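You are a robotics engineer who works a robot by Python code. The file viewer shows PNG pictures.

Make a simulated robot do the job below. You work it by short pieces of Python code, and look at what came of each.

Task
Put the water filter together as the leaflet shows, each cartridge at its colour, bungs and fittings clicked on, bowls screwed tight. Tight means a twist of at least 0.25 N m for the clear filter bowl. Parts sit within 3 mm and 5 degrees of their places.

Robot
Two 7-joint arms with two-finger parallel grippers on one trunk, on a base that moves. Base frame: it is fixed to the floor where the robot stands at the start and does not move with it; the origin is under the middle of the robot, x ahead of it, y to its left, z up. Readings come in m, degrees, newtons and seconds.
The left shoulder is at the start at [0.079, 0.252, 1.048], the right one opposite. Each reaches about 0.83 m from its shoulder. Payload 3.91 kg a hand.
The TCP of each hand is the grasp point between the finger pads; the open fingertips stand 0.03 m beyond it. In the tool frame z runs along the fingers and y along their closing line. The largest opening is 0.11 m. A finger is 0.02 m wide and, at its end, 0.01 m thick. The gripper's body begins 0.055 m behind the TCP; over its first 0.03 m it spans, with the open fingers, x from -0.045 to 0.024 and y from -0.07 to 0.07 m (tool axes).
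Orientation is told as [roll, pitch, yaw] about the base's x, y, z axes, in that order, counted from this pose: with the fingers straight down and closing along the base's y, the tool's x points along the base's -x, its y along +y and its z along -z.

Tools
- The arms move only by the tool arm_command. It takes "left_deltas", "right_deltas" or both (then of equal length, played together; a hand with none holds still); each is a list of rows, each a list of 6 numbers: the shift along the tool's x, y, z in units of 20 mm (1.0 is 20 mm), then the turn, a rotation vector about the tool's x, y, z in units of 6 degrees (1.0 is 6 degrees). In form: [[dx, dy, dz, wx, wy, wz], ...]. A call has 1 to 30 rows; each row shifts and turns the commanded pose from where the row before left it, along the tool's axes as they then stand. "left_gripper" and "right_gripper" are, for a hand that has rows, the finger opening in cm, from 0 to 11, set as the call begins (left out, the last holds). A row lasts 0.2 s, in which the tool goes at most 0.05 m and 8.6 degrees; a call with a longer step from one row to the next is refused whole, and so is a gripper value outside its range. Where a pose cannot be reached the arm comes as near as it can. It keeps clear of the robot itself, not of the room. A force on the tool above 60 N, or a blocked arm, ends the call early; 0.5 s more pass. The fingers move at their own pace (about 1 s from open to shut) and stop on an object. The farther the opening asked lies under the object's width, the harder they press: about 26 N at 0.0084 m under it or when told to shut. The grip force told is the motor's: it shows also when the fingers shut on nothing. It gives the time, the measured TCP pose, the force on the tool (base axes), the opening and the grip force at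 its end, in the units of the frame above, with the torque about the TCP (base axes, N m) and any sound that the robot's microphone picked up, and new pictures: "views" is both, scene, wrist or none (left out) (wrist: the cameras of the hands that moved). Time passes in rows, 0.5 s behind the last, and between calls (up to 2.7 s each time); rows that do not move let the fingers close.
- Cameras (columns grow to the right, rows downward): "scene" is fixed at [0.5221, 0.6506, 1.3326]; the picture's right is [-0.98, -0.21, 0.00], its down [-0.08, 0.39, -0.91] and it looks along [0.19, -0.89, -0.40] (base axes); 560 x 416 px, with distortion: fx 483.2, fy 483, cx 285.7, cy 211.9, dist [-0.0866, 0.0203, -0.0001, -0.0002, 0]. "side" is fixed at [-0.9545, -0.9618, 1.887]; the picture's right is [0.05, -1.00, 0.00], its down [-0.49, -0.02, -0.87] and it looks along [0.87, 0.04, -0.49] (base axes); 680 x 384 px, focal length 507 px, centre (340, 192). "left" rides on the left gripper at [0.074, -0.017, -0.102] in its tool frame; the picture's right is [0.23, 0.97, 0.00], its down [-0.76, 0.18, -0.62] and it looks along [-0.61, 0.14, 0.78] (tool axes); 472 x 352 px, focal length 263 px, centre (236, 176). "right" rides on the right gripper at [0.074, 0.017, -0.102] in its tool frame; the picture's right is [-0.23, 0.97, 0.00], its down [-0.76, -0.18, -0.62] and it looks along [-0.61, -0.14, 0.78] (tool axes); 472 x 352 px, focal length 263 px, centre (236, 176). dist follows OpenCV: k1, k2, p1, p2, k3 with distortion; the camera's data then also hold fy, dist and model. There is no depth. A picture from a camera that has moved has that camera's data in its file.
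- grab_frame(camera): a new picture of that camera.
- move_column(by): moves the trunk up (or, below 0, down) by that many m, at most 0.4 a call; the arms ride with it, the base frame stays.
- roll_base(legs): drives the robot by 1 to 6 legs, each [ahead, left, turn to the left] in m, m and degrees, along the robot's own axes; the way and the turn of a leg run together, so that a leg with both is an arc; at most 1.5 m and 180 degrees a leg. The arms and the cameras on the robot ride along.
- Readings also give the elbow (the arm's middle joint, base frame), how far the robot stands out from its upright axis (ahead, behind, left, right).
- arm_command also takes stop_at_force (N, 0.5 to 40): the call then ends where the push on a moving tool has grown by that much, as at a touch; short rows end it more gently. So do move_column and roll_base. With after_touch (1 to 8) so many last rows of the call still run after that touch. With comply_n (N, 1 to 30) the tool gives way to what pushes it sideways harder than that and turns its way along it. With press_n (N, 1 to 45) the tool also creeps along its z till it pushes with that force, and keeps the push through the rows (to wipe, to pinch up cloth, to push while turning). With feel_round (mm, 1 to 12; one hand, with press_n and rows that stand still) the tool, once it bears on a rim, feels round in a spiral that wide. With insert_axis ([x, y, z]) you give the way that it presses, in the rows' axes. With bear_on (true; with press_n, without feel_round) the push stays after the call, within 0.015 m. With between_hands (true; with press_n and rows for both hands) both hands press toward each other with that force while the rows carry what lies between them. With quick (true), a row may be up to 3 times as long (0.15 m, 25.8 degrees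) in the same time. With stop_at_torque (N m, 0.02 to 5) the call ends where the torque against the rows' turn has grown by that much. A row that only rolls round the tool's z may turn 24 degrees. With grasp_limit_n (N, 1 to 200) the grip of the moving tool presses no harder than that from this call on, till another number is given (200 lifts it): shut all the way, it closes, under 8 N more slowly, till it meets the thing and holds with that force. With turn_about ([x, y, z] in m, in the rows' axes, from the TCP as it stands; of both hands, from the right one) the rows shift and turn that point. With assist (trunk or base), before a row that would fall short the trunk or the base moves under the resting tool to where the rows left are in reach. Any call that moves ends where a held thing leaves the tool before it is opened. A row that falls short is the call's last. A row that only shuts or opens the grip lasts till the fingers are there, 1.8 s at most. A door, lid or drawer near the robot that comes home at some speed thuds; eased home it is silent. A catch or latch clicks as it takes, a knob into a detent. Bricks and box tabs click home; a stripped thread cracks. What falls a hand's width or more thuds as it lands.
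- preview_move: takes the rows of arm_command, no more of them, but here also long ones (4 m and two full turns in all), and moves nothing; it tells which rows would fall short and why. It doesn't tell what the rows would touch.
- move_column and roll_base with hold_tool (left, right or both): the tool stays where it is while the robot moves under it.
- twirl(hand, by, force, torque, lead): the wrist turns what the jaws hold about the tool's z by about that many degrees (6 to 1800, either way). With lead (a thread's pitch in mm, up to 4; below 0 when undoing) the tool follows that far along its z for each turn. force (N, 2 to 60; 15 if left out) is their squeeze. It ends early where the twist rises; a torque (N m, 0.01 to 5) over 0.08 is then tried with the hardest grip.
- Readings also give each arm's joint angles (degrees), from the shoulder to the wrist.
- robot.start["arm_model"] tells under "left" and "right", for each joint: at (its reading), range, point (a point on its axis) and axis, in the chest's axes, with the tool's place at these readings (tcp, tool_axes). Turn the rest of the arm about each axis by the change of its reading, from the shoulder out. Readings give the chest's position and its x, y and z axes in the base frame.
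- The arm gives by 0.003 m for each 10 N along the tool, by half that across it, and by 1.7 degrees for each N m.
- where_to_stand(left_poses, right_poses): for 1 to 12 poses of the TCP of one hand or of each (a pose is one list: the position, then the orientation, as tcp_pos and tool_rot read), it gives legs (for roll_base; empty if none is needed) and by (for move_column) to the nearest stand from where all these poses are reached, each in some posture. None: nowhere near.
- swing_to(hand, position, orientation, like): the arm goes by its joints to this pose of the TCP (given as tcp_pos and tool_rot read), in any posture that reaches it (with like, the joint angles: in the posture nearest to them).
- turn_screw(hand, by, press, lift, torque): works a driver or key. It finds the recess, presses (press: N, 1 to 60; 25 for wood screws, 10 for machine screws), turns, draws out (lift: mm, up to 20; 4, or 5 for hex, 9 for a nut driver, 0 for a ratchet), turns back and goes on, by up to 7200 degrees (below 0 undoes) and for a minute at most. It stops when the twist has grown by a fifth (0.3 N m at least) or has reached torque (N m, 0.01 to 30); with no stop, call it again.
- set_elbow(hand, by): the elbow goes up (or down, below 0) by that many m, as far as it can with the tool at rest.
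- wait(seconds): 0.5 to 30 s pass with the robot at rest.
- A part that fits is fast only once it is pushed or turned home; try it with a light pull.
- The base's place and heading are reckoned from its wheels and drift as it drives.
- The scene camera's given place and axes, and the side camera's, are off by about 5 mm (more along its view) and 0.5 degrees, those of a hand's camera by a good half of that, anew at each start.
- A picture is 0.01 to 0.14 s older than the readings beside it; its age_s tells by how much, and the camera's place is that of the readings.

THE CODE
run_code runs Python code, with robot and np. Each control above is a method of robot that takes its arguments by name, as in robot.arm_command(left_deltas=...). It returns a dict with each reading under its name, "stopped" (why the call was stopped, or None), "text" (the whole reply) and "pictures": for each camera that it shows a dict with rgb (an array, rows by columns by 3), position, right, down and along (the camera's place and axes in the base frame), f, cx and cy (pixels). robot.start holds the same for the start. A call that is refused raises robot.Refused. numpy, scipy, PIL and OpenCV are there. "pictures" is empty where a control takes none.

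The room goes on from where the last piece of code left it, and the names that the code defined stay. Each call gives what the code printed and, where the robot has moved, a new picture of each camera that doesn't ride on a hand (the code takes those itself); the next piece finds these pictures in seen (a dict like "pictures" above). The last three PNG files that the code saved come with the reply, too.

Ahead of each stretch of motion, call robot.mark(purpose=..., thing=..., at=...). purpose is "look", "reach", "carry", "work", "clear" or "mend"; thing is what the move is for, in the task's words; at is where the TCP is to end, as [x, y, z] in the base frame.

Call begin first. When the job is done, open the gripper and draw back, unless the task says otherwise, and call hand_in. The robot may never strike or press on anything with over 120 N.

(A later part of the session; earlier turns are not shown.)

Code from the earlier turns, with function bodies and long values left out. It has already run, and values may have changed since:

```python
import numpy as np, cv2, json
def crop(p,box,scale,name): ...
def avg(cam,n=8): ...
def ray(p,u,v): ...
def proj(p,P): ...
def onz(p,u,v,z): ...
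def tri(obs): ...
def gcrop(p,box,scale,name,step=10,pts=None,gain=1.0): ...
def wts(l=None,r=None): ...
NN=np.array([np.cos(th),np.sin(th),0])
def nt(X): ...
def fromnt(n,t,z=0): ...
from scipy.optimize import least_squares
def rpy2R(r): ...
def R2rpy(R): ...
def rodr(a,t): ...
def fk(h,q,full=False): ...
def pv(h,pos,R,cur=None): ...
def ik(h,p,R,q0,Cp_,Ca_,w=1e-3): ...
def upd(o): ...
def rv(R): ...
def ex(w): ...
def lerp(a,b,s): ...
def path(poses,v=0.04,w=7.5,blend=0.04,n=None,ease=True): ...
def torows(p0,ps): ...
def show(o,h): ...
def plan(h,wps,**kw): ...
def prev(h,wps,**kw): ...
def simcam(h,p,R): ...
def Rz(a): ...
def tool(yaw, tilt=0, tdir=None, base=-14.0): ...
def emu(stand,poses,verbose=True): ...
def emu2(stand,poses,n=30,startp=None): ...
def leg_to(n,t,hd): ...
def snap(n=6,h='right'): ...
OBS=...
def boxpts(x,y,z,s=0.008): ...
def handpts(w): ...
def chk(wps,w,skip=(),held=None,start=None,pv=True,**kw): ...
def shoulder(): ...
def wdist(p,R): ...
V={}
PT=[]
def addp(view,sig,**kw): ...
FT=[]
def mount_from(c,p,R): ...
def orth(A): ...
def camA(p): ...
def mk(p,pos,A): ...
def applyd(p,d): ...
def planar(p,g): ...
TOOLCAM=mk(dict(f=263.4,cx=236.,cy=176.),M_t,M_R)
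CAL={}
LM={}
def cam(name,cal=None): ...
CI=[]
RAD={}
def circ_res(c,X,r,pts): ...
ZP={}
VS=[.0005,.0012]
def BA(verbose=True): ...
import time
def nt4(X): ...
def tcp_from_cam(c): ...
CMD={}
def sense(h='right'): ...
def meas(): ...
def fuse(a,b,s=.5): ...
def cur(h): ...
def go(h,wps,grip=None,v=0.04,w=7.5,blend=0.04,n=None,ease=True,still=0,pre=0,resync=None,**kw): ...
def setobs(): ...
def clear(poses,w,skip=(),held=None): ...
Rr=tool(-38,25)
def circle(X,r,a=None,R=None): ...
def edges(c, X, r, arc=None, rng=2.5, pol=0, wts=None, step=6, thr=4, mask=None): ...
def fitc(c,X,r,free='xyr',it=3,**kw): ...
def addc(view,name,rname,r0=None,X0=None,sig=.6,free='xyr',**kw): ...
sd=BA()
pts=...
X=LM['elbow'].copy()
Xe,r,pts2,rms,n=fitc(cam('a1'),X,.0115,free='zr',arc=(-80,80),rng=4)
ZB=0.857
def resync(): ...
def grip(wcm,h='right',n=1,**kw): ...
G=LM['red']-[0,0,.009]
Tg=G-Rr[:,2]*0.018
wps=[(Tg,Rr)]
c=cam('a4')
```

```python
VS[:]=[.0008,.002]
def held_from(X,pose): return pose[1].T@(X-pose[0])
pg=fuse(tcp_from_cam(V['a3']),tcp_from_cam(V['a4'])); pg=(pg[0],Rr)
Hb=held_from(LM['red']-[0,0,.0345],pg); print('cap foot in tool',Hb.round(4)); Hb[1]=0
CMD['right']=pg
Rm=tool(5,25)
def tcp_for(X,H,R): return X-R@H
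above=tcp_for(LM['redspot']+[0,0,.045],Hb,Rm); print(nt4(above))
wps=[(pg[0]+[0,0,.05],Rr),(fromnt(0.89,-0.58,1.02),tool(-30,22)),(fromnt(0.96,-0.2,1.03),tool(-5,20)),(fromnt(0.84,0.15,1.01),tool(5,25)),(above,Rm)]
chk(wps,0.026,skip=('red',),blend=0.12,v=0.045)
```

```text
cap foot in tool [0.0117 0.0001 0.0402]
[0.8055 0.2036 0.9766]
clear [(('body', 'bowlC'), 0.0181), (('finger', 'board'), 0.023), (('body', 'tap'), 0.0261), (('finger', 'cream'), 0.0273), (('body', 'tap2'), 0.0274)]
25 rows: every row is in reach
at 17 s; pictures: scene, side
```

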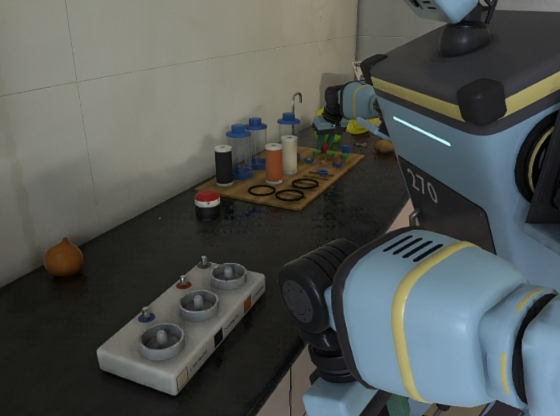

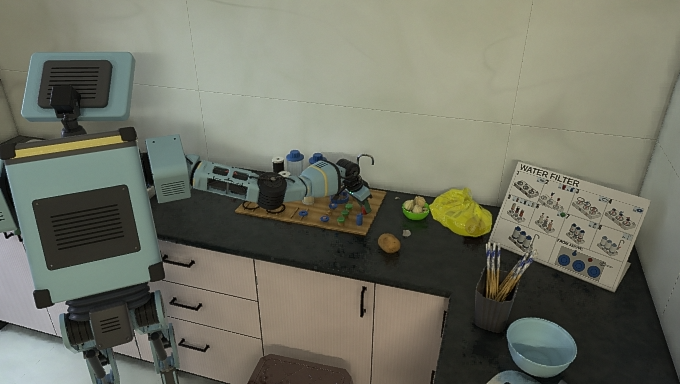

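```python
wps=[(pg[0]+[0,0,.03]-NN*.004,Rr),(fromnt(0.865,-0.60,1.02),tool(-30,20)),(fromnt(0.94,-0.22,1.04),tool(-5,18)),(fromnt(0.84,0.15,1.01),tool(5,25)),(above,Rm)]
hp=Hb+boxpts((-.012,.012),(-.012,.012),(-.01,.004))
print(clear(path([cur('right')]+wps,v=.012,blend=.12)[3:],0.026,('red',),hp))
t=prev('right',wps,blend=0.12,v=0.045)
if 'every' in t:
    robot.mark(purpose='carry',thing='red cap fitting',at=[float(x) for x in tcp_for(LM['redspot'],Hb,Rm)])
    o=go('right',wps,blend=0.12,v=0.045)
    del OBS['red']
    V['m1']=snap(); V['C_m1']=avg('scene',10)
    gcrop(V['m1'],(0,0,472,270),3,'a.png',step=20,pts=proj(cam('m1'),[LM[k] for k in('redspot','greyspot','bluespot','sp1','sp2','sp3')]))
    gcrop(V['C_m1'],(130,190,260,320),8,'b.png',gain=1.5)
```

```text
[(('held', 'bungC'), 0.0165), (('body', 'bowlC'), 0.0196), (('held', 'bungB'), 0.0224), (('finger', 'bungC'), 0.0247), (('held', 'board'), 0.0269)]
25 rows: every row is in reach
right t 22.3 pos [0.8315, 0.004, 0.9729] rot [0.2, -25.0, -9.3] F [-0.3, 0.3, 0.2] T [-0.02, 0.03, -0.02] w 0.0254 gf 26.0 q [117.5, 23.1, -97.8, 105.3, 69.5, -94.8, 118.4] stopped: None
  >> right joints allow a turn about the tool's z of: [60.0, -290.0]
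  rows 25 read-cmd [ 0.3  1.5 -3.7] [ 0.18 -0.03 -0.22] cam-cmd [-0.5  0.9 -2.1] [ 0.19 -0.08 -0.22] nt [0.8054 0.2048 0.9737]
at 22 s; pictures: scene, side, a.png, b.png
```

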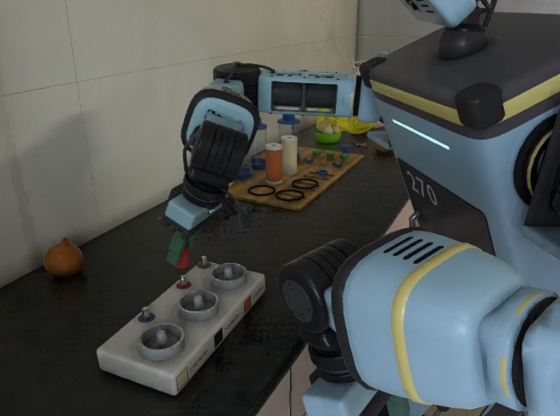

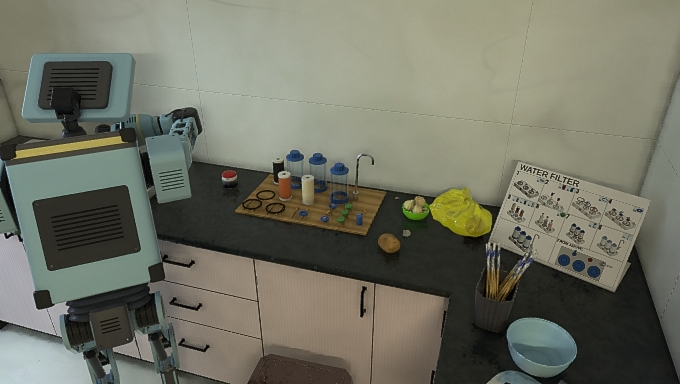

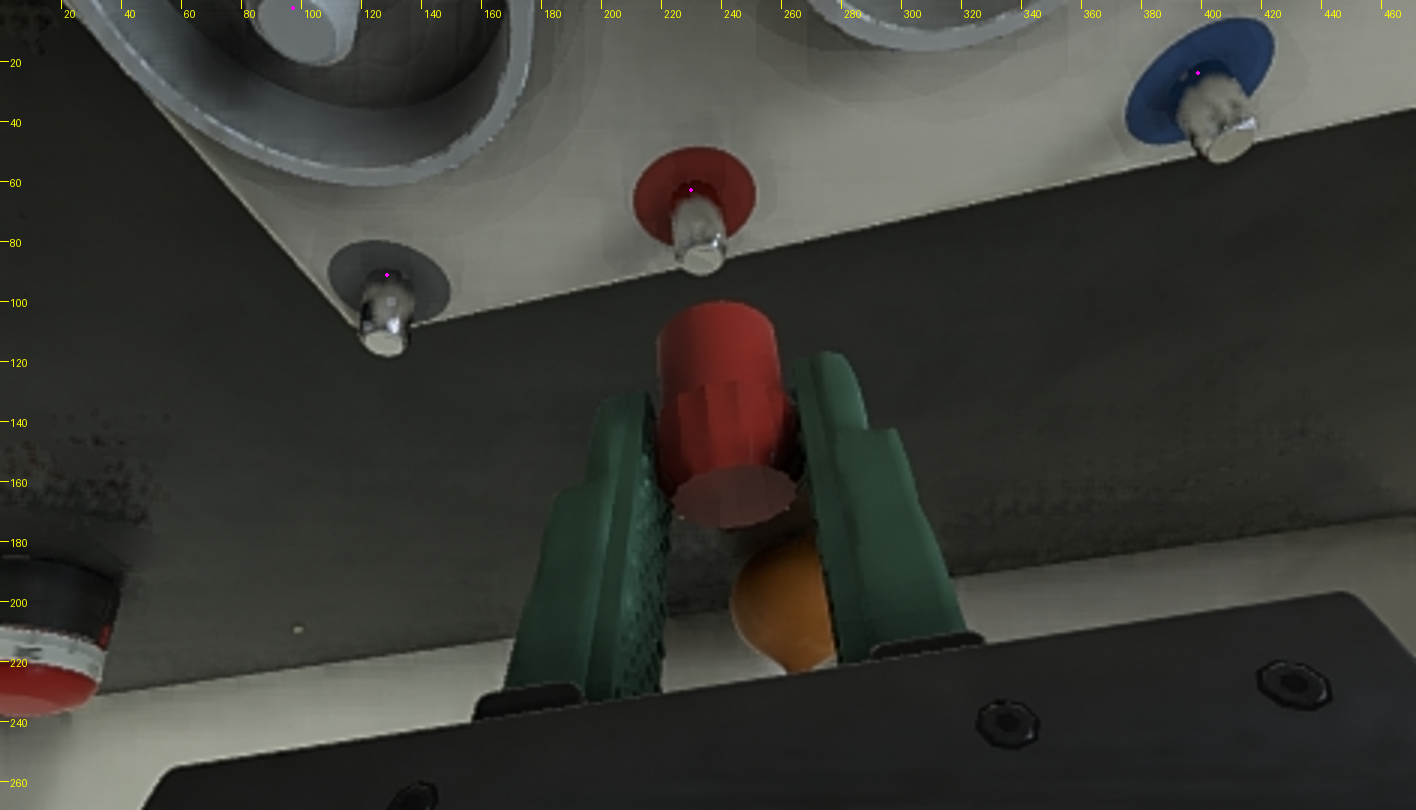

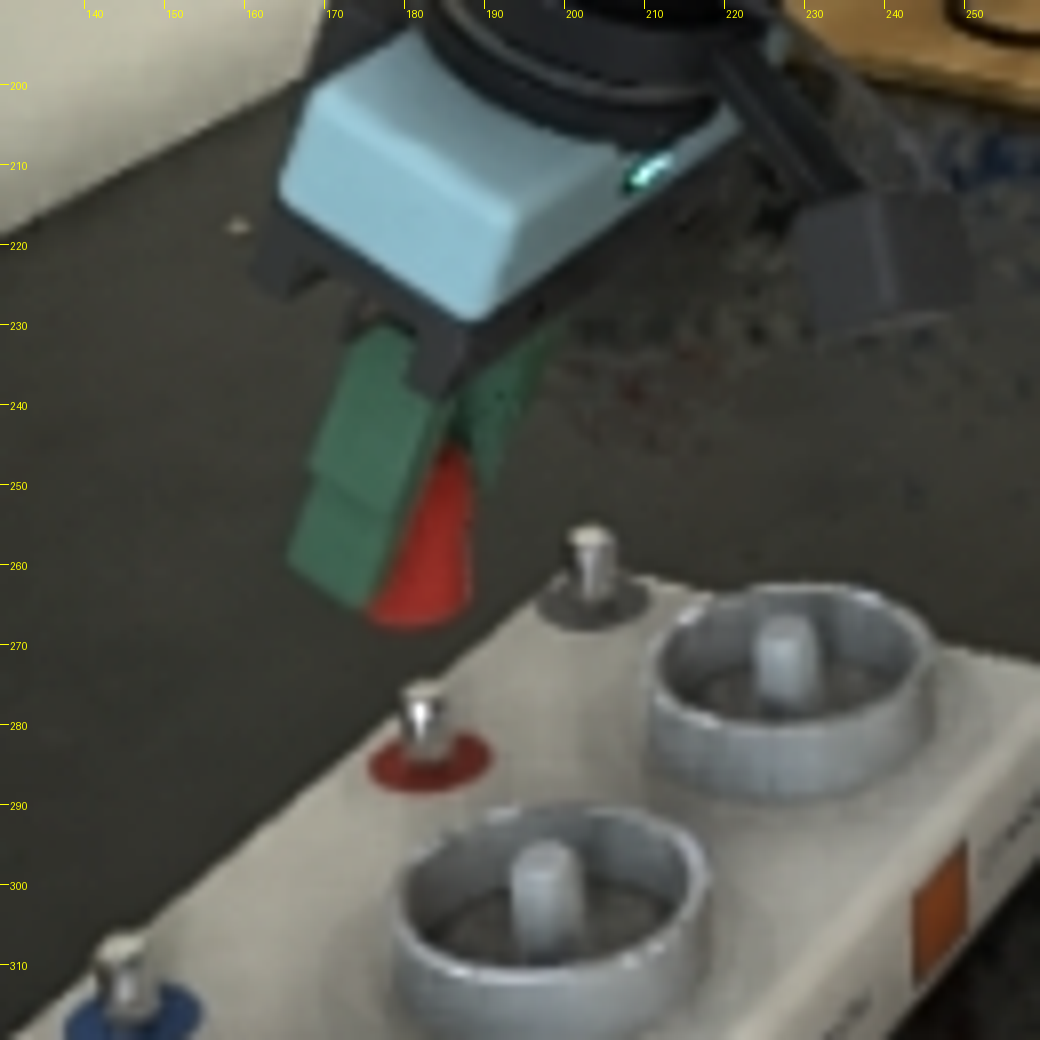

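```python
def BA(verbose=True,nfev=20):
    hv=sorted({v for v in [p[0] for p in PT]+[c[0] for c in CI] if v not in('C0','S0','L0') and not v.startswith(('C_','S_'))})
    pri={'C':[.005]*2+[.008]+[.009]*3,'S':[.005]*2+[.008]+[.009]*3,'L':[.003]*3+[.005]*3,'R':[.003]*3+[.005]*3,'g':[.02,.02,.03],'g1':[.003,.003,.005]}
    for v in hv: pri['v'+v]=[VS[0]]*3+[VS[1]]*3
    names=sorted({p[1] for p in PT}|{c[1] for c in CI}); rn=sorted({x for c in CI for x in c[2].split('|')})
    for n in names:
        if n not in LM: LM[n]=tri([(cam(v),u,vv) for v,k,u,vv,s in PT if k==n])[0]
    x0=np.concatenate([CAL.get(k,np.zeros(len(s))) for k,s in pri.items()]+[LM[n] for n in names]+[[RAD[r] for r in rn]])
    byv={}
    for v,k,u,vv,s in PT: byv.setdefault(v,[]).append((k,u,vv,s))
    def unpack(x):
        cal={};i=0
        for k,s in pri.items(): cal[k]=x[i:i+len(s)]; i+=len(s)
        lm={n:x[i+3*j:i+3*j+3] for j,n in enumerate(names)}; i+=3*len(names)
        return cal,lm,dict(zip(rn,x[i:]))
    cache={}
    def f(x,rep=False):
        cal,lm,rad=unpack(x); r=[cal[k]/np.array(s) for k,s in pri.items()]
        cs={};ck={}
        for v in set(byv)|{c[0] for c in CI}:
            key=(v,cal['C'].tobytes()+cal['S'].tobytes()+cal['L'].tobytes()+cal['R'].tobytes()+cal['g'].tobytes()+cal['g1'].tobytes()+(cal['v'+v].tobytes() if 'v'+v in cal else b''))
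            if key not in cache: cache[key]=cam(v,cal)
            cs[v]=cache[key]; ck[v]=key
        for v,l in byv.items():
            e=proj(cs[v],[lm[k] for k,*_ in l])-np.array([(u,vv) for _,u,vv,_ in l]); r.append((e/np.array([s for *_,s in l])[:,None]).ravel())
            if rep: print(v,'rms',np.sqrt((e**2).mean()).round(2),[(l[i][0],e[i].round(1)) for i in np.where(np.abs(e).max(1)>1.3)[0]])
        for j,(v,k,rr,pts,s) in enumerate(CI):
            a=rr.split('|'); X=lm[k]+np.array([0,0,rad[a[1]] if len(a)>1 else 0])
            key=(j,ck[v],X.tobytes(),float(rad[a[0]]))
            if key not in cache: cache[key]=circ_res(cs[v],X,rad[a[0]],pts)
            e=cache[key]; r.append(e/s)
            if rep and np.sqrt((e**2).mean())>.45: print('circ',v,k,rr,np.sqrt((e**2).mean()).round(2))
        e=proj(applyd(TOOLCAM,cal['R']),[a for a,_,_ in FT])-np.array([(u,v) for _,u,v in FT]); r.append(e.ravel()/.8)
        if rep: print('tips',e.round(1).tolist())
        r.append(np.array([(lm[k][2]-z)/s for k,(z,s) in ZP.items() if k in lm]))
        r.append(np.array([(lm[g[0]][2]-lm[k][2])/.0002 for g in SAMEZ for k in g[1:] if k in lm and g[0] in lm]))
        r.append(np.array([(rad[k]-RAD[k])/.01 for k in rn]))
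        return np.concatenate(r)
    o=least_squares(f,x0,x_scale=0.003,loss='soft_l1',f_scale=2.0,max_nfev=nfev,xtol=1e-6,ftol=1e-5)
    cal,lm,rad=unpack(o.x); CAL.update(cal); LM.update(lm); RAD.update(rad)
    if verbose:
        f(o.x,True)
        for k in pri: print(k,(cal[k]*1000).round(1))
    cov=np.linalg.pinv(o.jac.T@o.jac); sd=unpack(np.sqrt(np.diag(cov)))
    return sd
SAMEZ=[('sp1','sp2','sp3'),('redspot','greyspot','bluespot'),('bungA','bungB','bungC'),('washB','washC'),('black','orange','cream'),('bowlA','bowlB','bowlC')]
def addc(view,name,rname,r0=None,X0=None,dz0=0,sig=.6,free='xyr',**kw):
    a=rname.split('|'); c=cam(view)
    if len(a)>1: RAD.setdefault(a[1],dz0)
    if X0 is None: X0=LM[name]+np.array([0,0,RAD[a[1]] if len(a)>1 else 0])
    X,r,pts,rms,n=fitc(c,X0,RAD.get(a[0]) if r0 is None else r0,free=free,**kw)
    print(view,name,rname,nt4(X),'r',round(r,5),'rms',round(rms,2),len(pts),'/',n)
    LM.setdefault(name,X); RAD.setdefault(a[0],r)
    CI[:]=[q for q in CI if not(q[0]==view and q[1]==name and q[2]==rname)]
    CI.append((view,name,rname,pts,sig*max(1,np.sqrt(len(pts)/12)))); return X,r
def drawn(view): return np.vstack([q[3] for q in CI if q[0]==view])
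c=cam('m1')
for k,(u,v) in dict(redspot=(231,65),greyspot=(129.3,93.5),bluespot=(399.5,26.3)).items():
    addc('m1',k,'spot',.0125,X0=onz(c,u,v,LM[k][2]),arc=(-135,135))
for vw in('R1','R2'):
    for k in('redspot','greyspot','bluespot'):
        if vw=='R1' and k=='bluespot': continue
        addc(vw,k,'spot',.0125,arc=(-130,130),rng=2,step=12)
    for k in('sp1','sp2','sp3'):
        mask=(lambda q:q[0]>378 or q[1]<98) if (vw=='R1' and k=='sp2') else None
        addc(vw,k,'coli|dcol',.029,dz0=-.006,pol=1,rng=2.5,mask=mask)
for k in('sp1','sp2','sp3'): addc('C0',k,'coli|dcol',.029,pol=1,rng=2)
for k in('redspot','greyspot','bluespot'): addc('C0',k,'spot',.0125,arc=(-120,120),rng=1.75,step=12)
gcrop(V['m1'],(0,0,472,140),3,'a.png',pts=drawn('m1'))
gcrop(V['R2'],(270,0,472,140),7,'b.png',pts=drawn('R2'))
gcrop(V['C0'],(120,250,260,370),8,'c.png',pts=drawn('C0'))
```

```text
m1 redspot spot [0.8149 0.2045 0.8902] r 0.01348 rms 0.07 46 / 46
m1 greyspot spot [0.8241 0.1305 0.8907] r 0.0135 rms 0.1 43 / 45
m1 bluespot spot [0.8073 0.3092 0.89  ] r 0.01352 rms 0.09 46 / 46
R1 redspot spot [0.8123 0.2045 0.8902] r 0.01316 rms 0.09 22 / 22
R1 greyspot spot [0.8215 0.131  0.8907] r 0.01317 rms 0.07 21 / 21
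R1 sp1 coli|dcol [0.7373 0.3485 0.9077] r 0.02828 rms 0.12 60 / 60
R1 sp2 coli|dcol [0.7444 0.2509 0.9081] r 0.02831 rms 0.07 43 / 43
R1 sp3 coli|dcol [0.7515 0.1539 0.9076] r 0.02829 rms 0.19 60 / 60
R2 redspot spot [0.812  0.2044 0.8902] r 0.01313 rms 0.08 22 / 22
R2 greyspot spot [0.8211 0.1311 0.8907] r 0.01319 rms 0.07 22 / 22
R2 bluespot spot [0.8044 0.3079 0.89  ] r 0.01319 rms 0.08 22 / 22
R2 sp1 coli|dcol [0.7375 0.3476 0.9077] r 0.02819 rms 0.1 42 / 42
R2 sp2 coli|dcol [0.7446 0.2505 0.9081] r 0.02822 rms 0.13 60 / 60
R2 sp3 coli|dcol [0.7517 0.154  0.9076] r 0.02817 rms 0.18 60 / 60
C0 sp1 coli|dcol [0.7351 0.3514 0.9077] r 0.02799 rms 0.14 60 / 60
C0 sp2 coli|dcol [0.7421 0.2545 0.9081] r 0.0279 rms 0.14 60 / 60
C0 sp3 coli|dcol [0.7494 0.1569 0.9076] r 0.02766 rms 0.22 60 / 60
C0 redspot spot [0.811  0.2051 0.8902] r 0.01293 rms 0.06 20 / 20
C0 greyspot spot [0.8202 0.1323 0.8907] r 0.0132 rms 0.17 17 / 20
C0 bluespot spot [0.8033 0.3084 0.89  ] r 0.01309 rms 0.06 21 / 21
at 22 s; pictures: a.png, b.png, c.png
```

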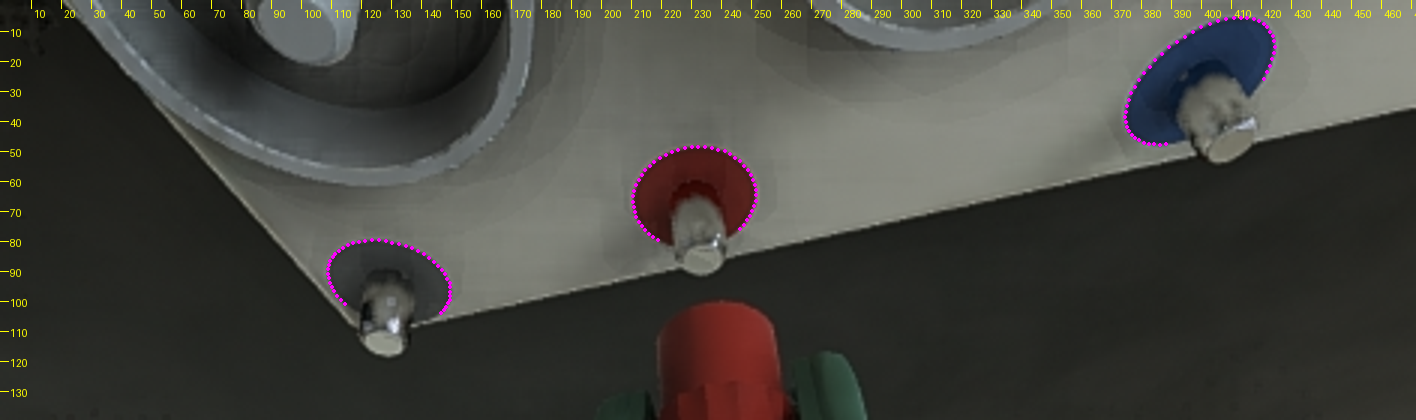

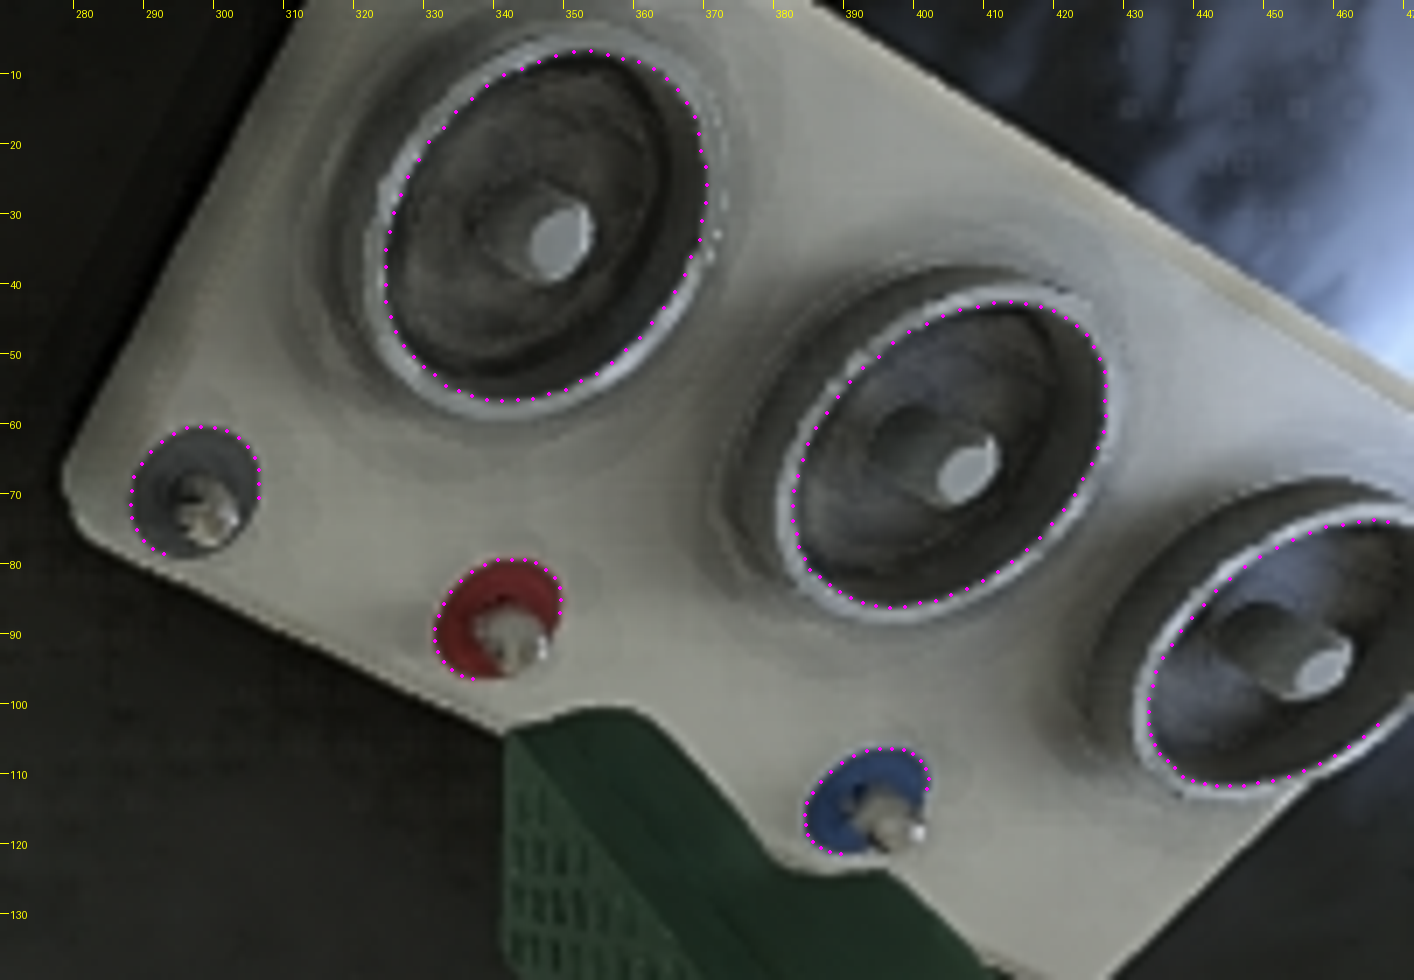

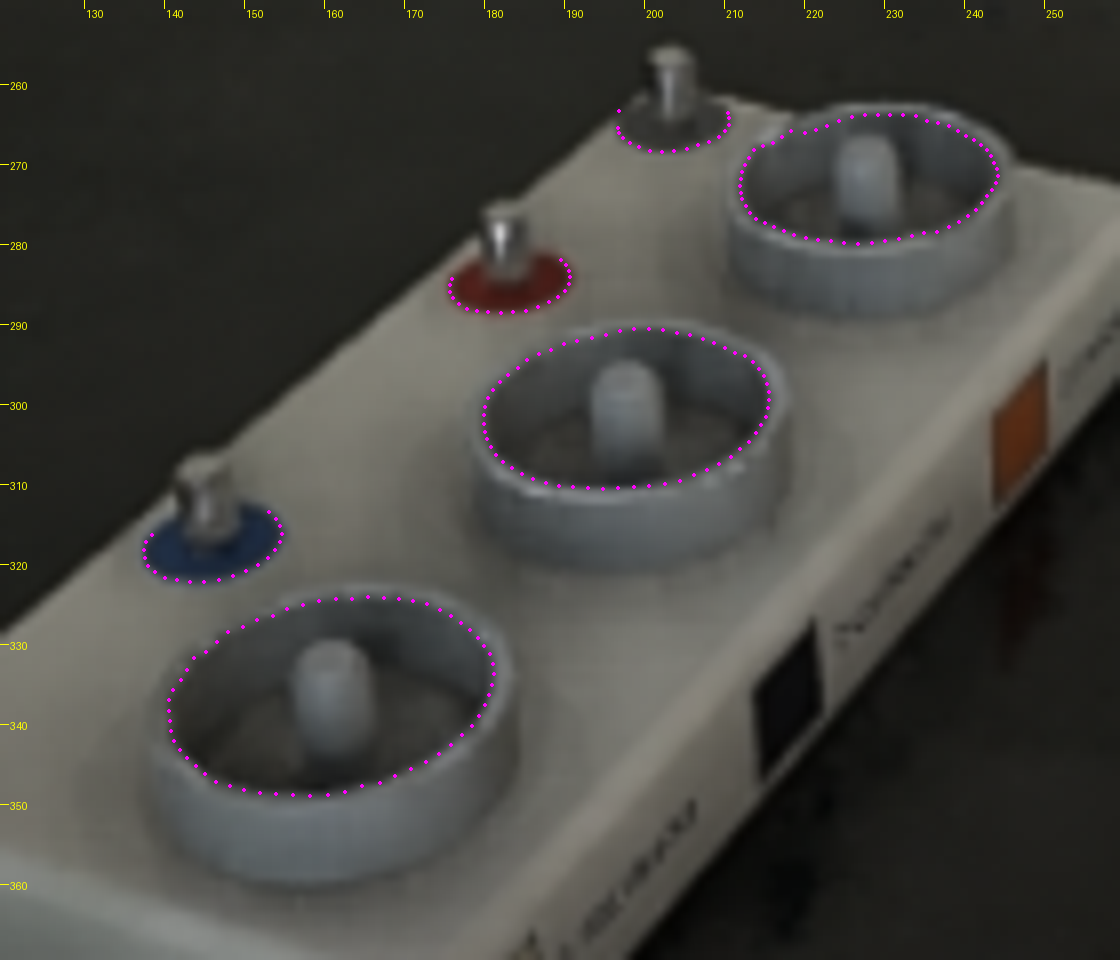

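```python
t0=time.time(); sd=BA(False)
c=cam('m1')
addc('m1','sp3','coli|dcol',pol=1,rng=4,free='xy'); addc('m1','sp2','coli|dcol',pol=1,rng=4,free='xy')
addc('m1','sp3','colo|dcol',.0315,rng=3,arc=(140,220),free='r'); addc('m1','sp2','colo|dcol',.0315,rng=3,arc=(100,260),free='r')
addc('a3','red','redfoot|dred',.0108,dz0=-.0345,arc=(-80,80),free='xy'); addc('a2','red','redfoot|dred',.0108,arc=(-80,80),free='xy')
addp('a3',.7,red=(242.8,165.2))
sd=BA(); print(time.time()-t0)
for k in('red','elbow','redspot','greyspot','bluespot','sp1','sp2','sp3'): print(k,nt4(LM[k]),(sd[1][k]*1000).round(1))
print({k:round(float(v),5) for k,v in RAD.items()})
gcrop(V['m1'],(180,35,300,185),8,'a.png',pts=drawn('m1'),gain=1.3)
gcrop(V['C_m1'],(160,235,205,295),18,'b.png',gain=1.5,step=5)
```

```text
m1 sp3 coli|dcol [0.7528 0.1544 0.9078] r 0.02819 rms 0.18 22 / 29
m1 sp2 coli|dcol [0.7457 0.2515 0.9079] r 0.02819 rms 0.29 8 / 9
m1 sp3 colo|dcol [0.7522 0.1546 0.9078] r 0.03253 rms 0.2 13 / 13
m1 sp2 colo|dcol [0.7453 0.2516 0.9079] r 0.03211 rms 0.18 12 / 12
a3 red redfoot|dred [ 0.9519 -0.7554  0.858 ] r 0.0108 rms 0.25 27 / 27
a2 red redfoot|dred [ 0.9519 -0.7565  0.858 ] r 0.0108 rms 0.25 27 / 27
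C0 rms 0.22 []
S0 rms 0.24 []
L0 rms 0.15 []
R0 rms 0.41 []
R1 rms 0.26 []
R2 rms 0.25 []
a1 rms 0.31 []
a2 rms 0.25 []
a3 rms 0.18 []
tips [[0.1, -0.4], [-0.1, 0.4], [0.0, -0.2], [0.3, 1.0], [-1.5, -0.1], [0.2, -1.1], [1.0, 0.5]]
C [-0.3 -2.8 -5.7  7.1  8.1  2.8]
S [-1.2 -0.5  1.7  2.2 -0.1  0.9]
L [ 0.7 -1.1  0.5  2.5  2.1 -1.7]
R [-3.8 -2.7 -0.2 -1.6  3.2 -4.5]
g [ 2.7 -1.5 21.1]
g1 [ 0.1 -0.1  1.4]
vR0 [-0.1  0.1  0.  -0.   0.2 -0. ]
vR1 [-0.  -0.   0.   0.  -0.9 -1. ]
vR2 [-0.2  0.6 -0.3 -1.1  0.5  0.3]
va1 [ 0.7 -0.   0.2  0.4  0.6  0.9]
va2 [-0.3 -0.5 -0.2  0.7  0.2 -0.6]
va3 [-0.2  0.3  0.1 -0.3 -0.3 -0.1]
vm1 [-0.2 -0.4 -0.1  0.1 -0.3  0.3]
14.759771585464478
red [ 0.9525 -0.7566  0.892 ] [1.3 2.  1.6]
elbow [ 0.872  -0.7556  0.8952] [0.6 1.4 1.4]
redspot [0.8127 0.2044 0.892 ] [1.  0.7 1.1]
greyspot [0.8218 0.1314 0.892 ] [0.9 0.7 1.1]
bluespot [0.8054 0.3076 0.892 ] [1.1 1.  1.1]
sp1 [0.7385 0.3488 0.9155] [1.1 1.1 1.1]
sp2 [0.7454 0.2516 0.9155] [1.  0.8 1.1]
sp3 [0.7524 0.1546 0.9155] [0.9 0.7 1.1]
{'red': 0.01135, 'elbow': 0.01139, 'bung': 0.01459, 'tapfl': 0.0114, 'cart': 0.0242, 'carthole': 0.00746, 'wash': 0.01673, 'washhole': 0.00785, 'spot': 0.01325, 'dcol': -0.00722, 'coli': 0.02821, 'colo': 0.03189, 'dred': -0.03432, 'redfoot': 0.01116}
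at 22 s; pictures: a.png, b.png
```

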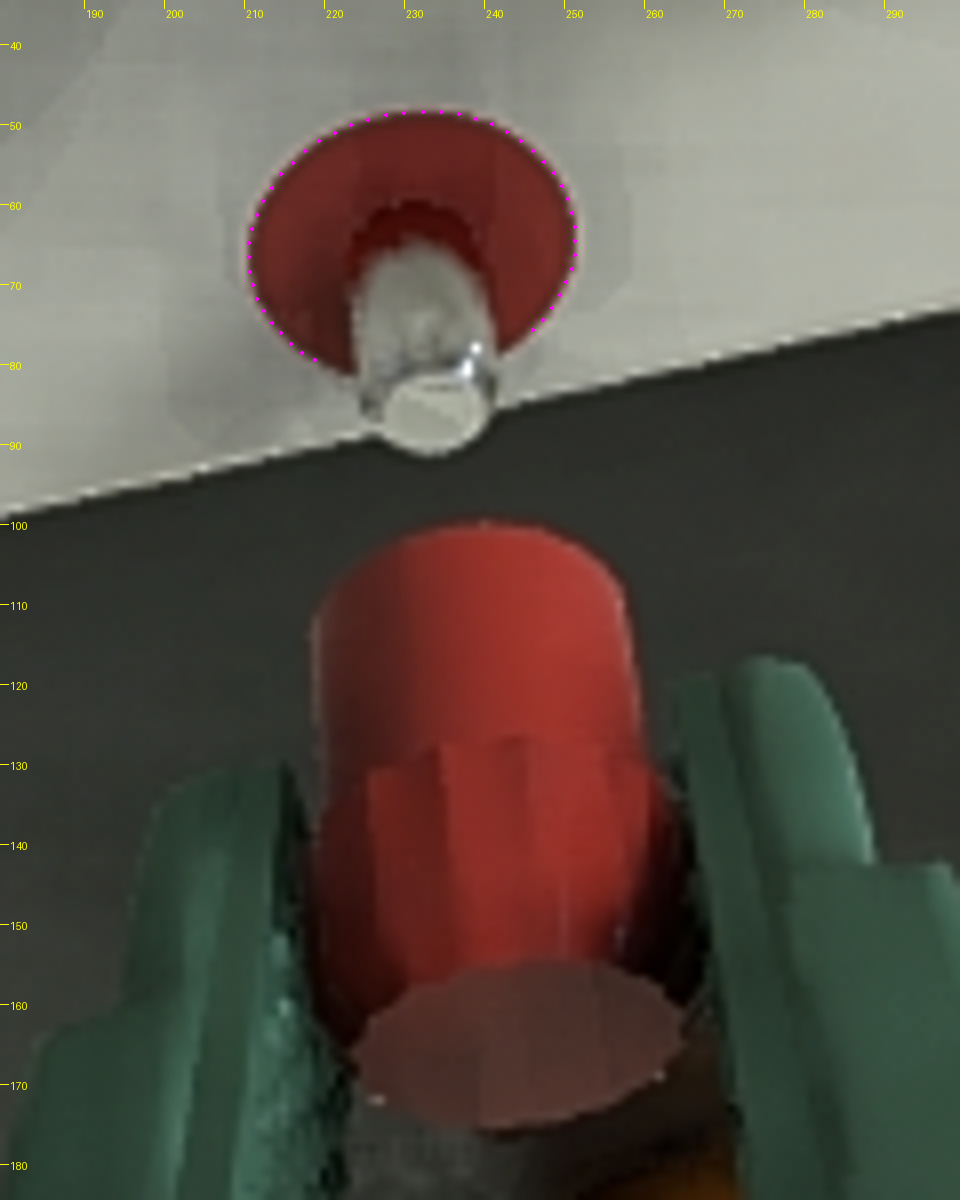

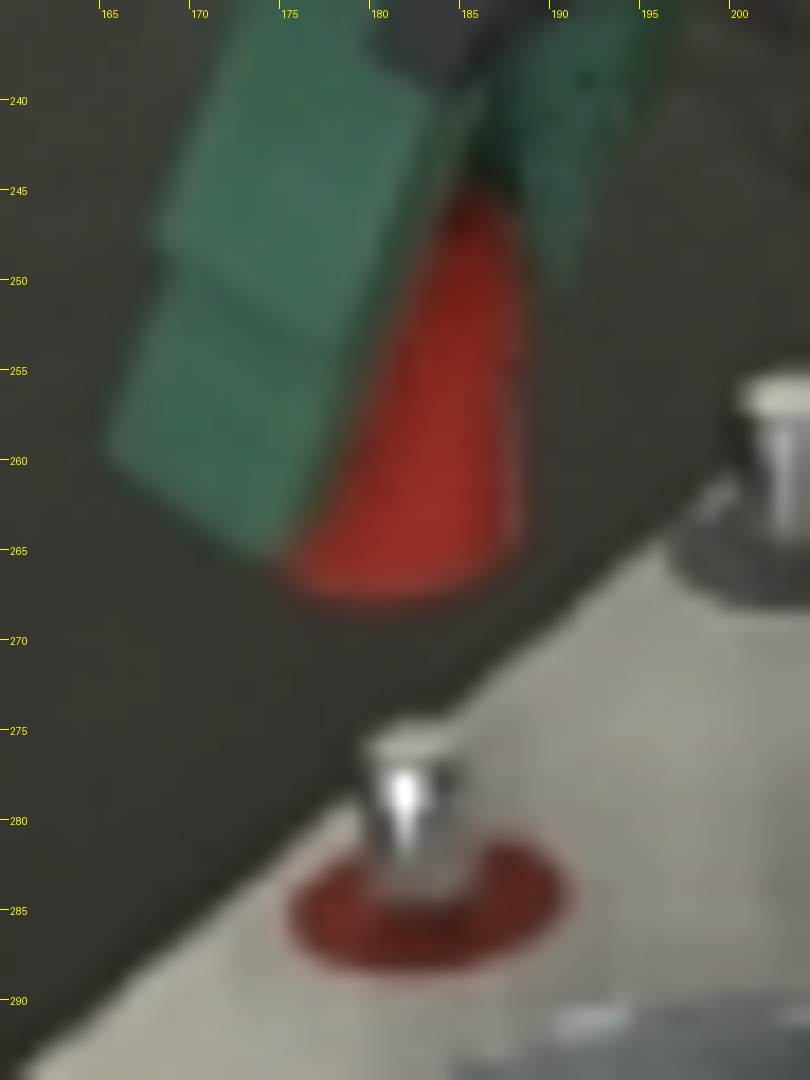

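```python
def fitm(specs,X,r,free='xyz',it=3,prior=None,verbose=True):
    # specs: list of (camera, edge options); one horizontal circle seen in several views
    X=np.array(X,float); Xp=X.copy()
    for k in range(it):
        E=[]
        for c,kw in specs:
            kw=dict(kw); rng=kw.pop('rng',3); E.append(edges(c,X,r,rng=rng if k==0 else min(rng,1.75),**kw))
        def un(x):
            Y=X.copy(); rr=r
            for ch,val in zip(free,x):
                if ch=='r': rr=val
                else: Y['xyz'.index(ch)]=val
            return Y,rr
        def f(x):
            Y,rr=un(x); out=[circ_res(c,Y,rr,e) for (c,_),e in zip(specs,E) if len(e)]
            if prior is not None: out.append((Y-Xp)/np.array(prior)*.4)
            return np.concatenate(out)
        o=least_squares(f,[r if ch=='r' else X['xyz'.index(ch)] for ch in free],x_scale=.001,loss='cauchy',f_scale=.4); X,r=un(o.x)
    if verbose: print('  fit',nt4(X),'r',round(r,5),[(len(e),round(float(np.median(np.abs(circ_res(c,X,r,e)))),2)) for (c,_),e in zip(specs,E) if len(e)])
    return X,r,E
def truepose(view):
    # tool pose that belongs to the fitted camera pose of a hand view
    c=cam(view); tc=applyd(TOOLCAM,CAL['R']); R=camA(c)@camA(tc).T; return c['position']-R@tc['position'],R
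pm=truepose('m1'); print('true tcp',nt4(pm[0]),R2rpy(pm[1]),'cmd',nt4(CMD['right'][0]))
Hb=held_from(LM['red']+[0,0,RAD['dred']],truepose('a3')); print(Hb); Hb[1]=0
X0=pm[0]+pm[1]@Hb; print('foot by grasp',nt4(X0))
red_w=(1,-.5,-.5)
X,r,E=fitm([(cam('m1'),dict(arc=(-80,80),pol=-1,wts=red_w)),(cam('C_m1'),dict(arc=(-60,85),pol=-1,wts=red_w,step=10,rng=2))],X0,.0111)
X,r,E=fitm([(cam('m1'),dict(arc=(-80,80),pol=-1,wts=red_w)),(cam('C_m1'),dict(arc=(-60,85),pol=-1,wts=red_w,step=10,rng=2))],X0,.0111,free='xyzr')
print('offset to stub',nt4(X-LM['redspot']))
Xs,rs,_=fitm([(cam('m1'),dict(rng=2,arc=(100,260)))],LM['redspot']+[0,0,.018],.004,free='zr')
print(np.linalg.norm(onz(cam('m1'),224,76,.9)-onz(cam('m1'),241.3,75,.9)))
```

```text
true tcp [0.8048 0.2043 0.9741] [  0.2329488  -25.0479489   -9.33914219] cmd [0.8055 0.2036 0.9766]
[ 0.01201298 -0.00085539  0.04040591]
foot by grasp [0.811  0.205  0.9324]
  fit [0.8112 0.2051 0.9327] r 0.0111 [(27, 0.06), (15, 0.1)]
  fit [0.8115 0.2051 0.9327] r 0.01134 [(27, 0.03), (15, 0.08)]
offset to stub [-0.0012  0.0006  0.0406]
  fit [0.8127 0.2044 0.9089] r 0.00465 [(27, 0.08)]
0.011080416617268782
at 22 s; pictures: none, as the robot has not moved
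```

```python
Z=np.array([0,0,1.])
def gorows(ps,grip=None,still=0,resync=None,**kw):
    h='right'; rows=torows(cur(h),ps)+[[0.]*6]*still; assert len(rows)<=30,len(rows)
    if grip is not None: kw['right_gripper']=grip
    o=upd(robot.arm_command(right_deltas=rows,**kw)); show(o,h)
    tgt=ps[-1] if len(ps) else cur(h); m=meas(); c=sense(); f=fuse(m,c)
    print('  rows',len(rows),'read-cmd',(nt4(f[0]-tgt[0])*1000).round(1),np.degrees(rv(f[1]@tgt[1].T)).round(2),'nt',nt4(f[0]))
    if resync is None: resync=bool(o['stopped']) or 'press_n' in kw
    CMD[h]=(f[0],tgt[1]) if resync else tgt
    return o
def line(a,b,step):
    n=max(1,int(np.ceil(np.linalg.norm(b[0]-a[0])/step-1e-6))); return [lerp(a,b,(i+1)/n) for i in range(n)]
# put the commanded pose on the measured truth
CMD['right']=(pm[0],Rm)
off=X-LM['redspot']; seat=pm[0]-off
print('seat tcp',nt4(seat))
a=(seat+Z*.022,Rm); ps=line(cur('right'),a,.006)+line(a,(seat-Z*.0005,Rm),.003)
robot.mark(purpose='work',thing='red cap fitting onto its stub',at=[float(x) for x in seat])
o=gorows(ps,stop_at_force=7)
V['m2']=snap(); gcrop(V['m2'],(160,70,330,220),6,'a.png',gain=1.4)
```

```text
seat tcp [0.8059 0.2037 0.9335]
right t 25.2 pos [0.8312, 0.0042, 0.9332] rot [0.2, -25.0, -9.3] F [-0.4, 1.4, 1.2] T [-0.04, 0.0, 0.0] w 0.0254 gf 25.8 q [114.4, 22.6, -100.9, 104.4, 65.8, -91.6, 119.8] stopped: None
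  >> right joints allow a turn about the tool's z of: [70.0, -300.0]
  rows 12 read-cmd [-0.1  1.3  0.6] [ 0.19 -0.04 -0.21] nt [0.8059 0.205  0.9336]
at 25 s; pictures: scene, side, a.png
```

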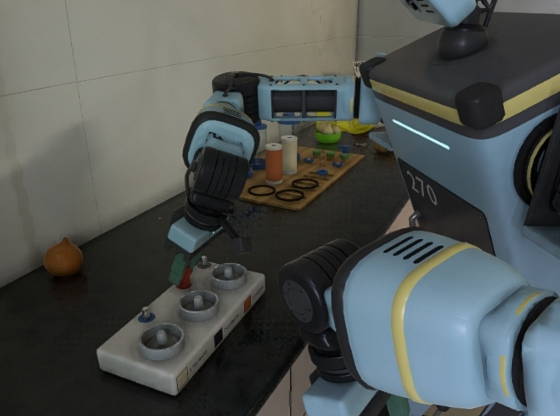

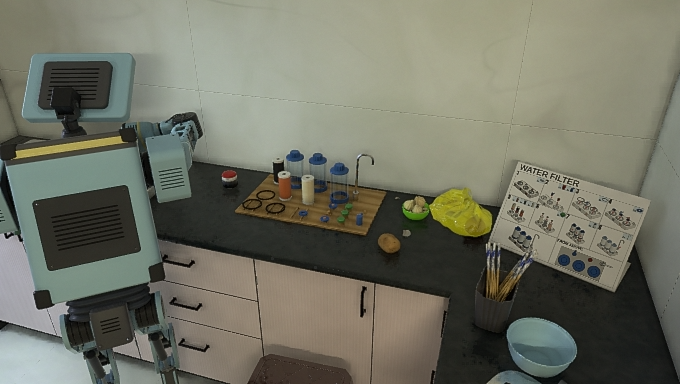

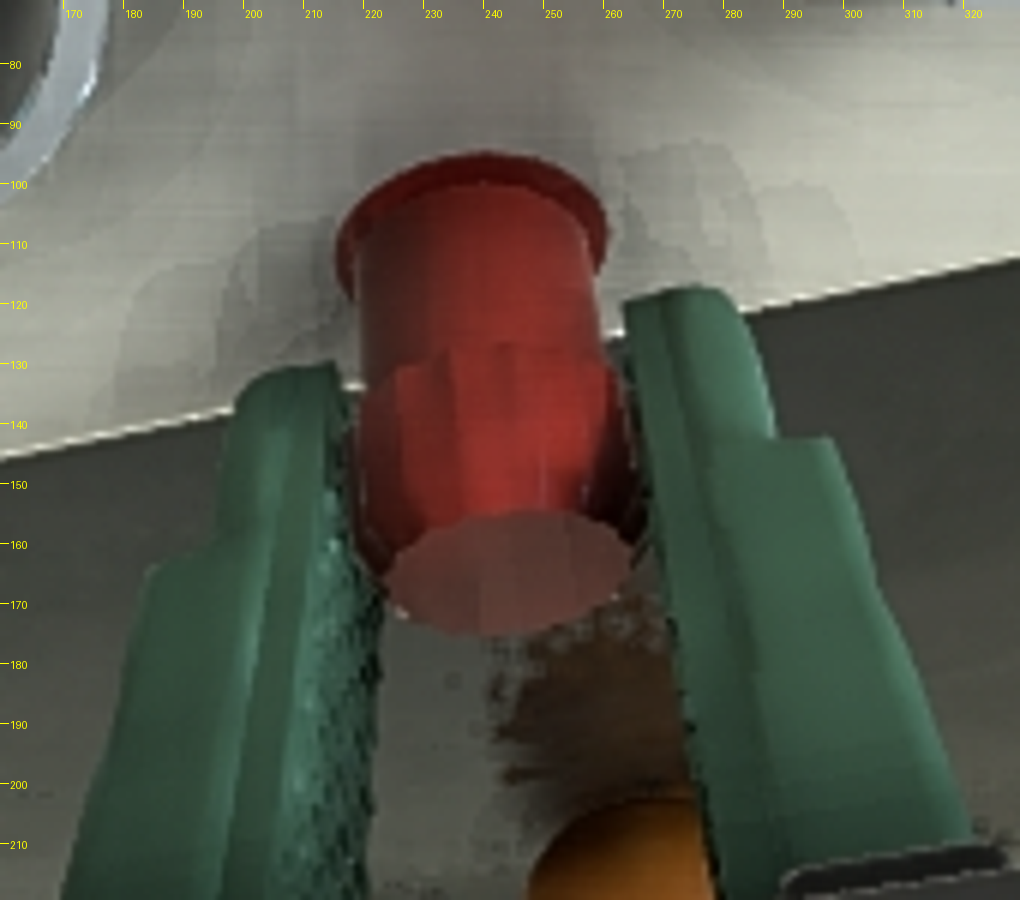

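```python
def press(N,rows=5,**kw):
    R=cur('right')[1]; ax=[float(x) for x in R.T@(-Z)]
    return gorows([],still=rows,press_n=N,insert_axis=ax,**kw)
o=press(20)
V['m3']=snap(); gcrop(V['m3'],(160,70,330,220),6,'a.png',gain=1.4)
```

```text
right t 26.4 pos [0.8318, 0.0038, 0.9326] rot [0.2, -25.5, -9.4] F [0.2, -3.3, 19.0] T [-0.12, -0.01, 0.04] w 0.0254 gf 25.9 q [114.0, 22.4, -100.9, 104.1, 65.1, -91.7, 119.7] stopped: None
  >> right joints allow a turn about the tool's z of: [70.0, -300.0]
  >> heard: snap
  rows 5 read-cmd [ 0.4  1.4 -0.2] [ 0.13 -0.51 -0.29] nt [0.8063 0.2051 0.9328]
at 26 s; pictures: scene, side, a.png
```

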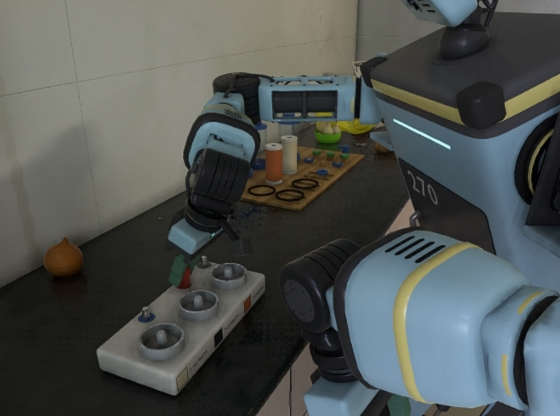

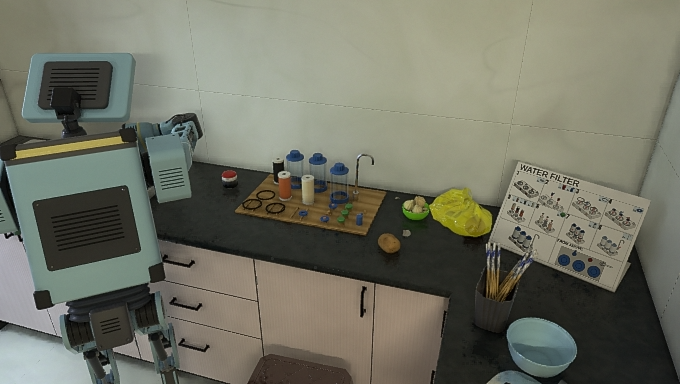

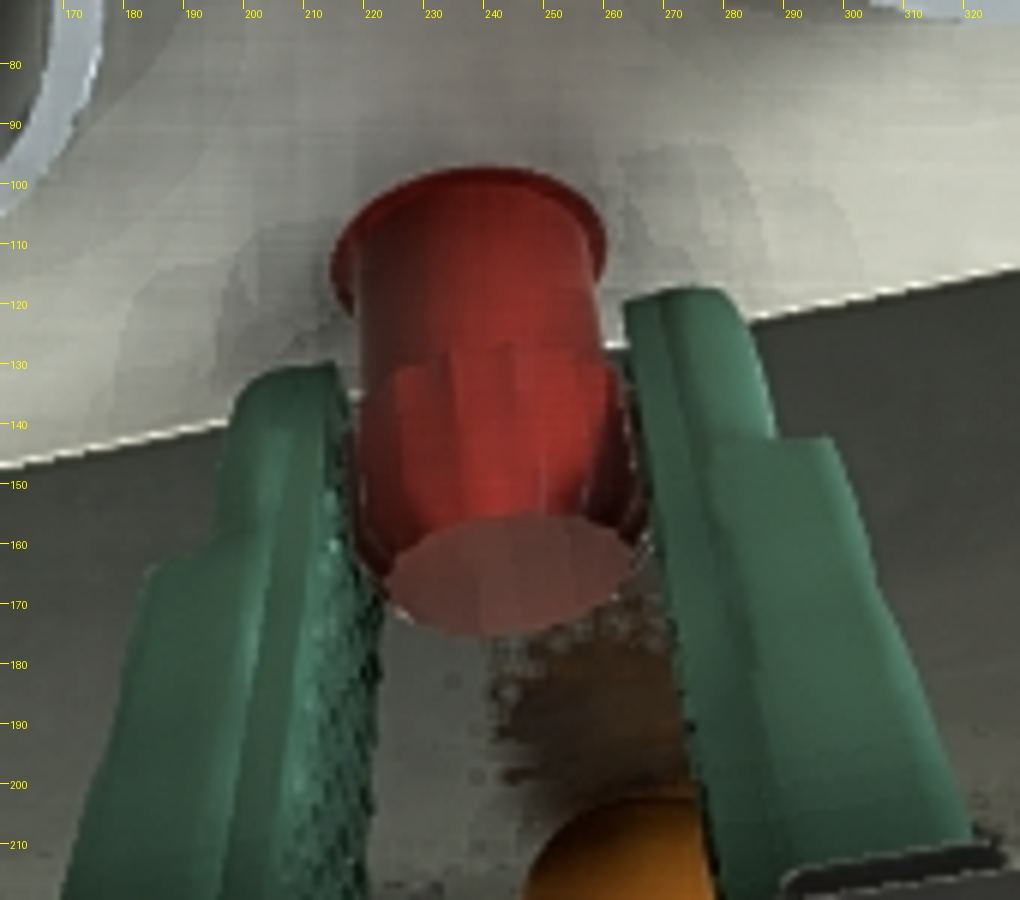

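```python
def pull(d=.0015):
    p,R=cur('right'); return gorows(line((p,R),(p+Z*d,R),.00076),still=2)
o=pull()
```

```text
right t 27.3 pos [0.832, 0.0038, 0.9326] rot [0.1, -25.5, -9.1] F [0.6, -2.5, 16.5] T [-0.14, 0.11, 0.03] w 0.0254 gf 25.8 q [113.9, 22.5, -100.8, 104.2, 65.0, -91.8, 119.7] stopped: None
  >> right joints allow a turn about the tool's z of: [70.0, -300.0]
  rows 4 read-cmd [ 0.2  0.1 -1.5] [ 0.05 -0.54 -0.13] nt [0.8065 0.2052 0.9328]
at 27 s; pictures: scene, side
```

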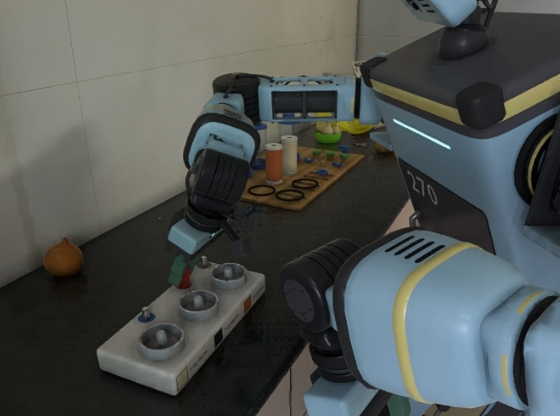

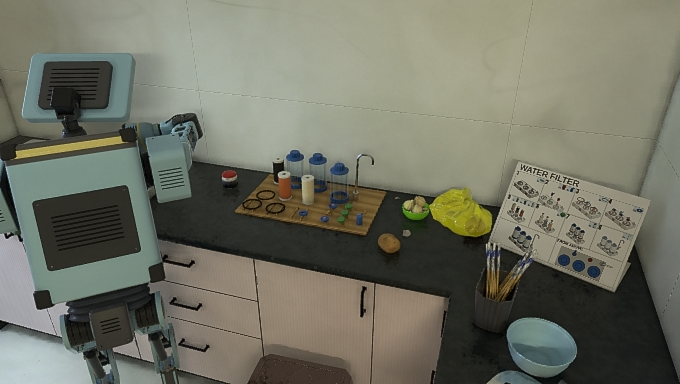

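```python
def pull(d,step=.0022):
    p,R=cur('right'); o=gorows(line((p,R),(p+Z*d,R),step),still=2); return o
o=pull(.0065)
```

```text
right t 28.4 pos [0.8321, 0.0039, 0.9326] rot [0.0, -25.4, -9.2] F [-0.6, -3.1, 1.5] T [-0.05, -0.06, 0.06] w 0.0254 gf 26.1 q [113.9, 22.4, -100.8, 104.2, 65.1, -92.0, 119.6] stopped: None
  >> right joints allow a turn about the tool's z of: [70.0, -300.0]
  rows 5 read-cmd [ 0.3  0.1 -8. ] [-0.04 -0.42 -0.2 ] nt [0.8066 0.2052 0.9327]
at 28 s; pictures: scene, side
```

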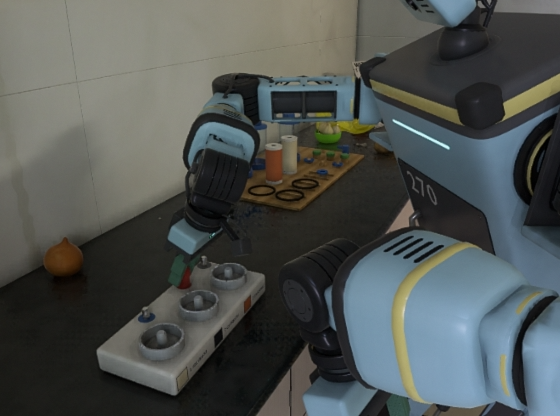

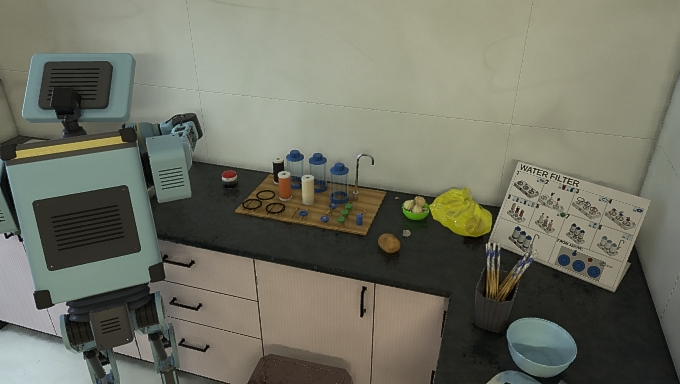

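```python
o=pull(.0024)
```

```text
right t 29.3 pos [0.8321, 0.0038, 0.9326] rot [0.1, -25.4, -9.2] F [1.7, -1.9, -3.0] T [0.01, -0.11, 0.05] w 0.0254 gf 25.7 q [113.9, 22.5, -100.7, 104.4, 65.1, -92.0, 119.7] stopped: None
  >> right joints allow a turn about the tool's z of: [70.0, -300.0]
  rows 4 read-cmd [  0.3   0.1 -10.4] [ 0.03 -0.43 -0.17] nt [0.8066 0.2052 0.9328]
at 29 s; pictures: scene, side
```

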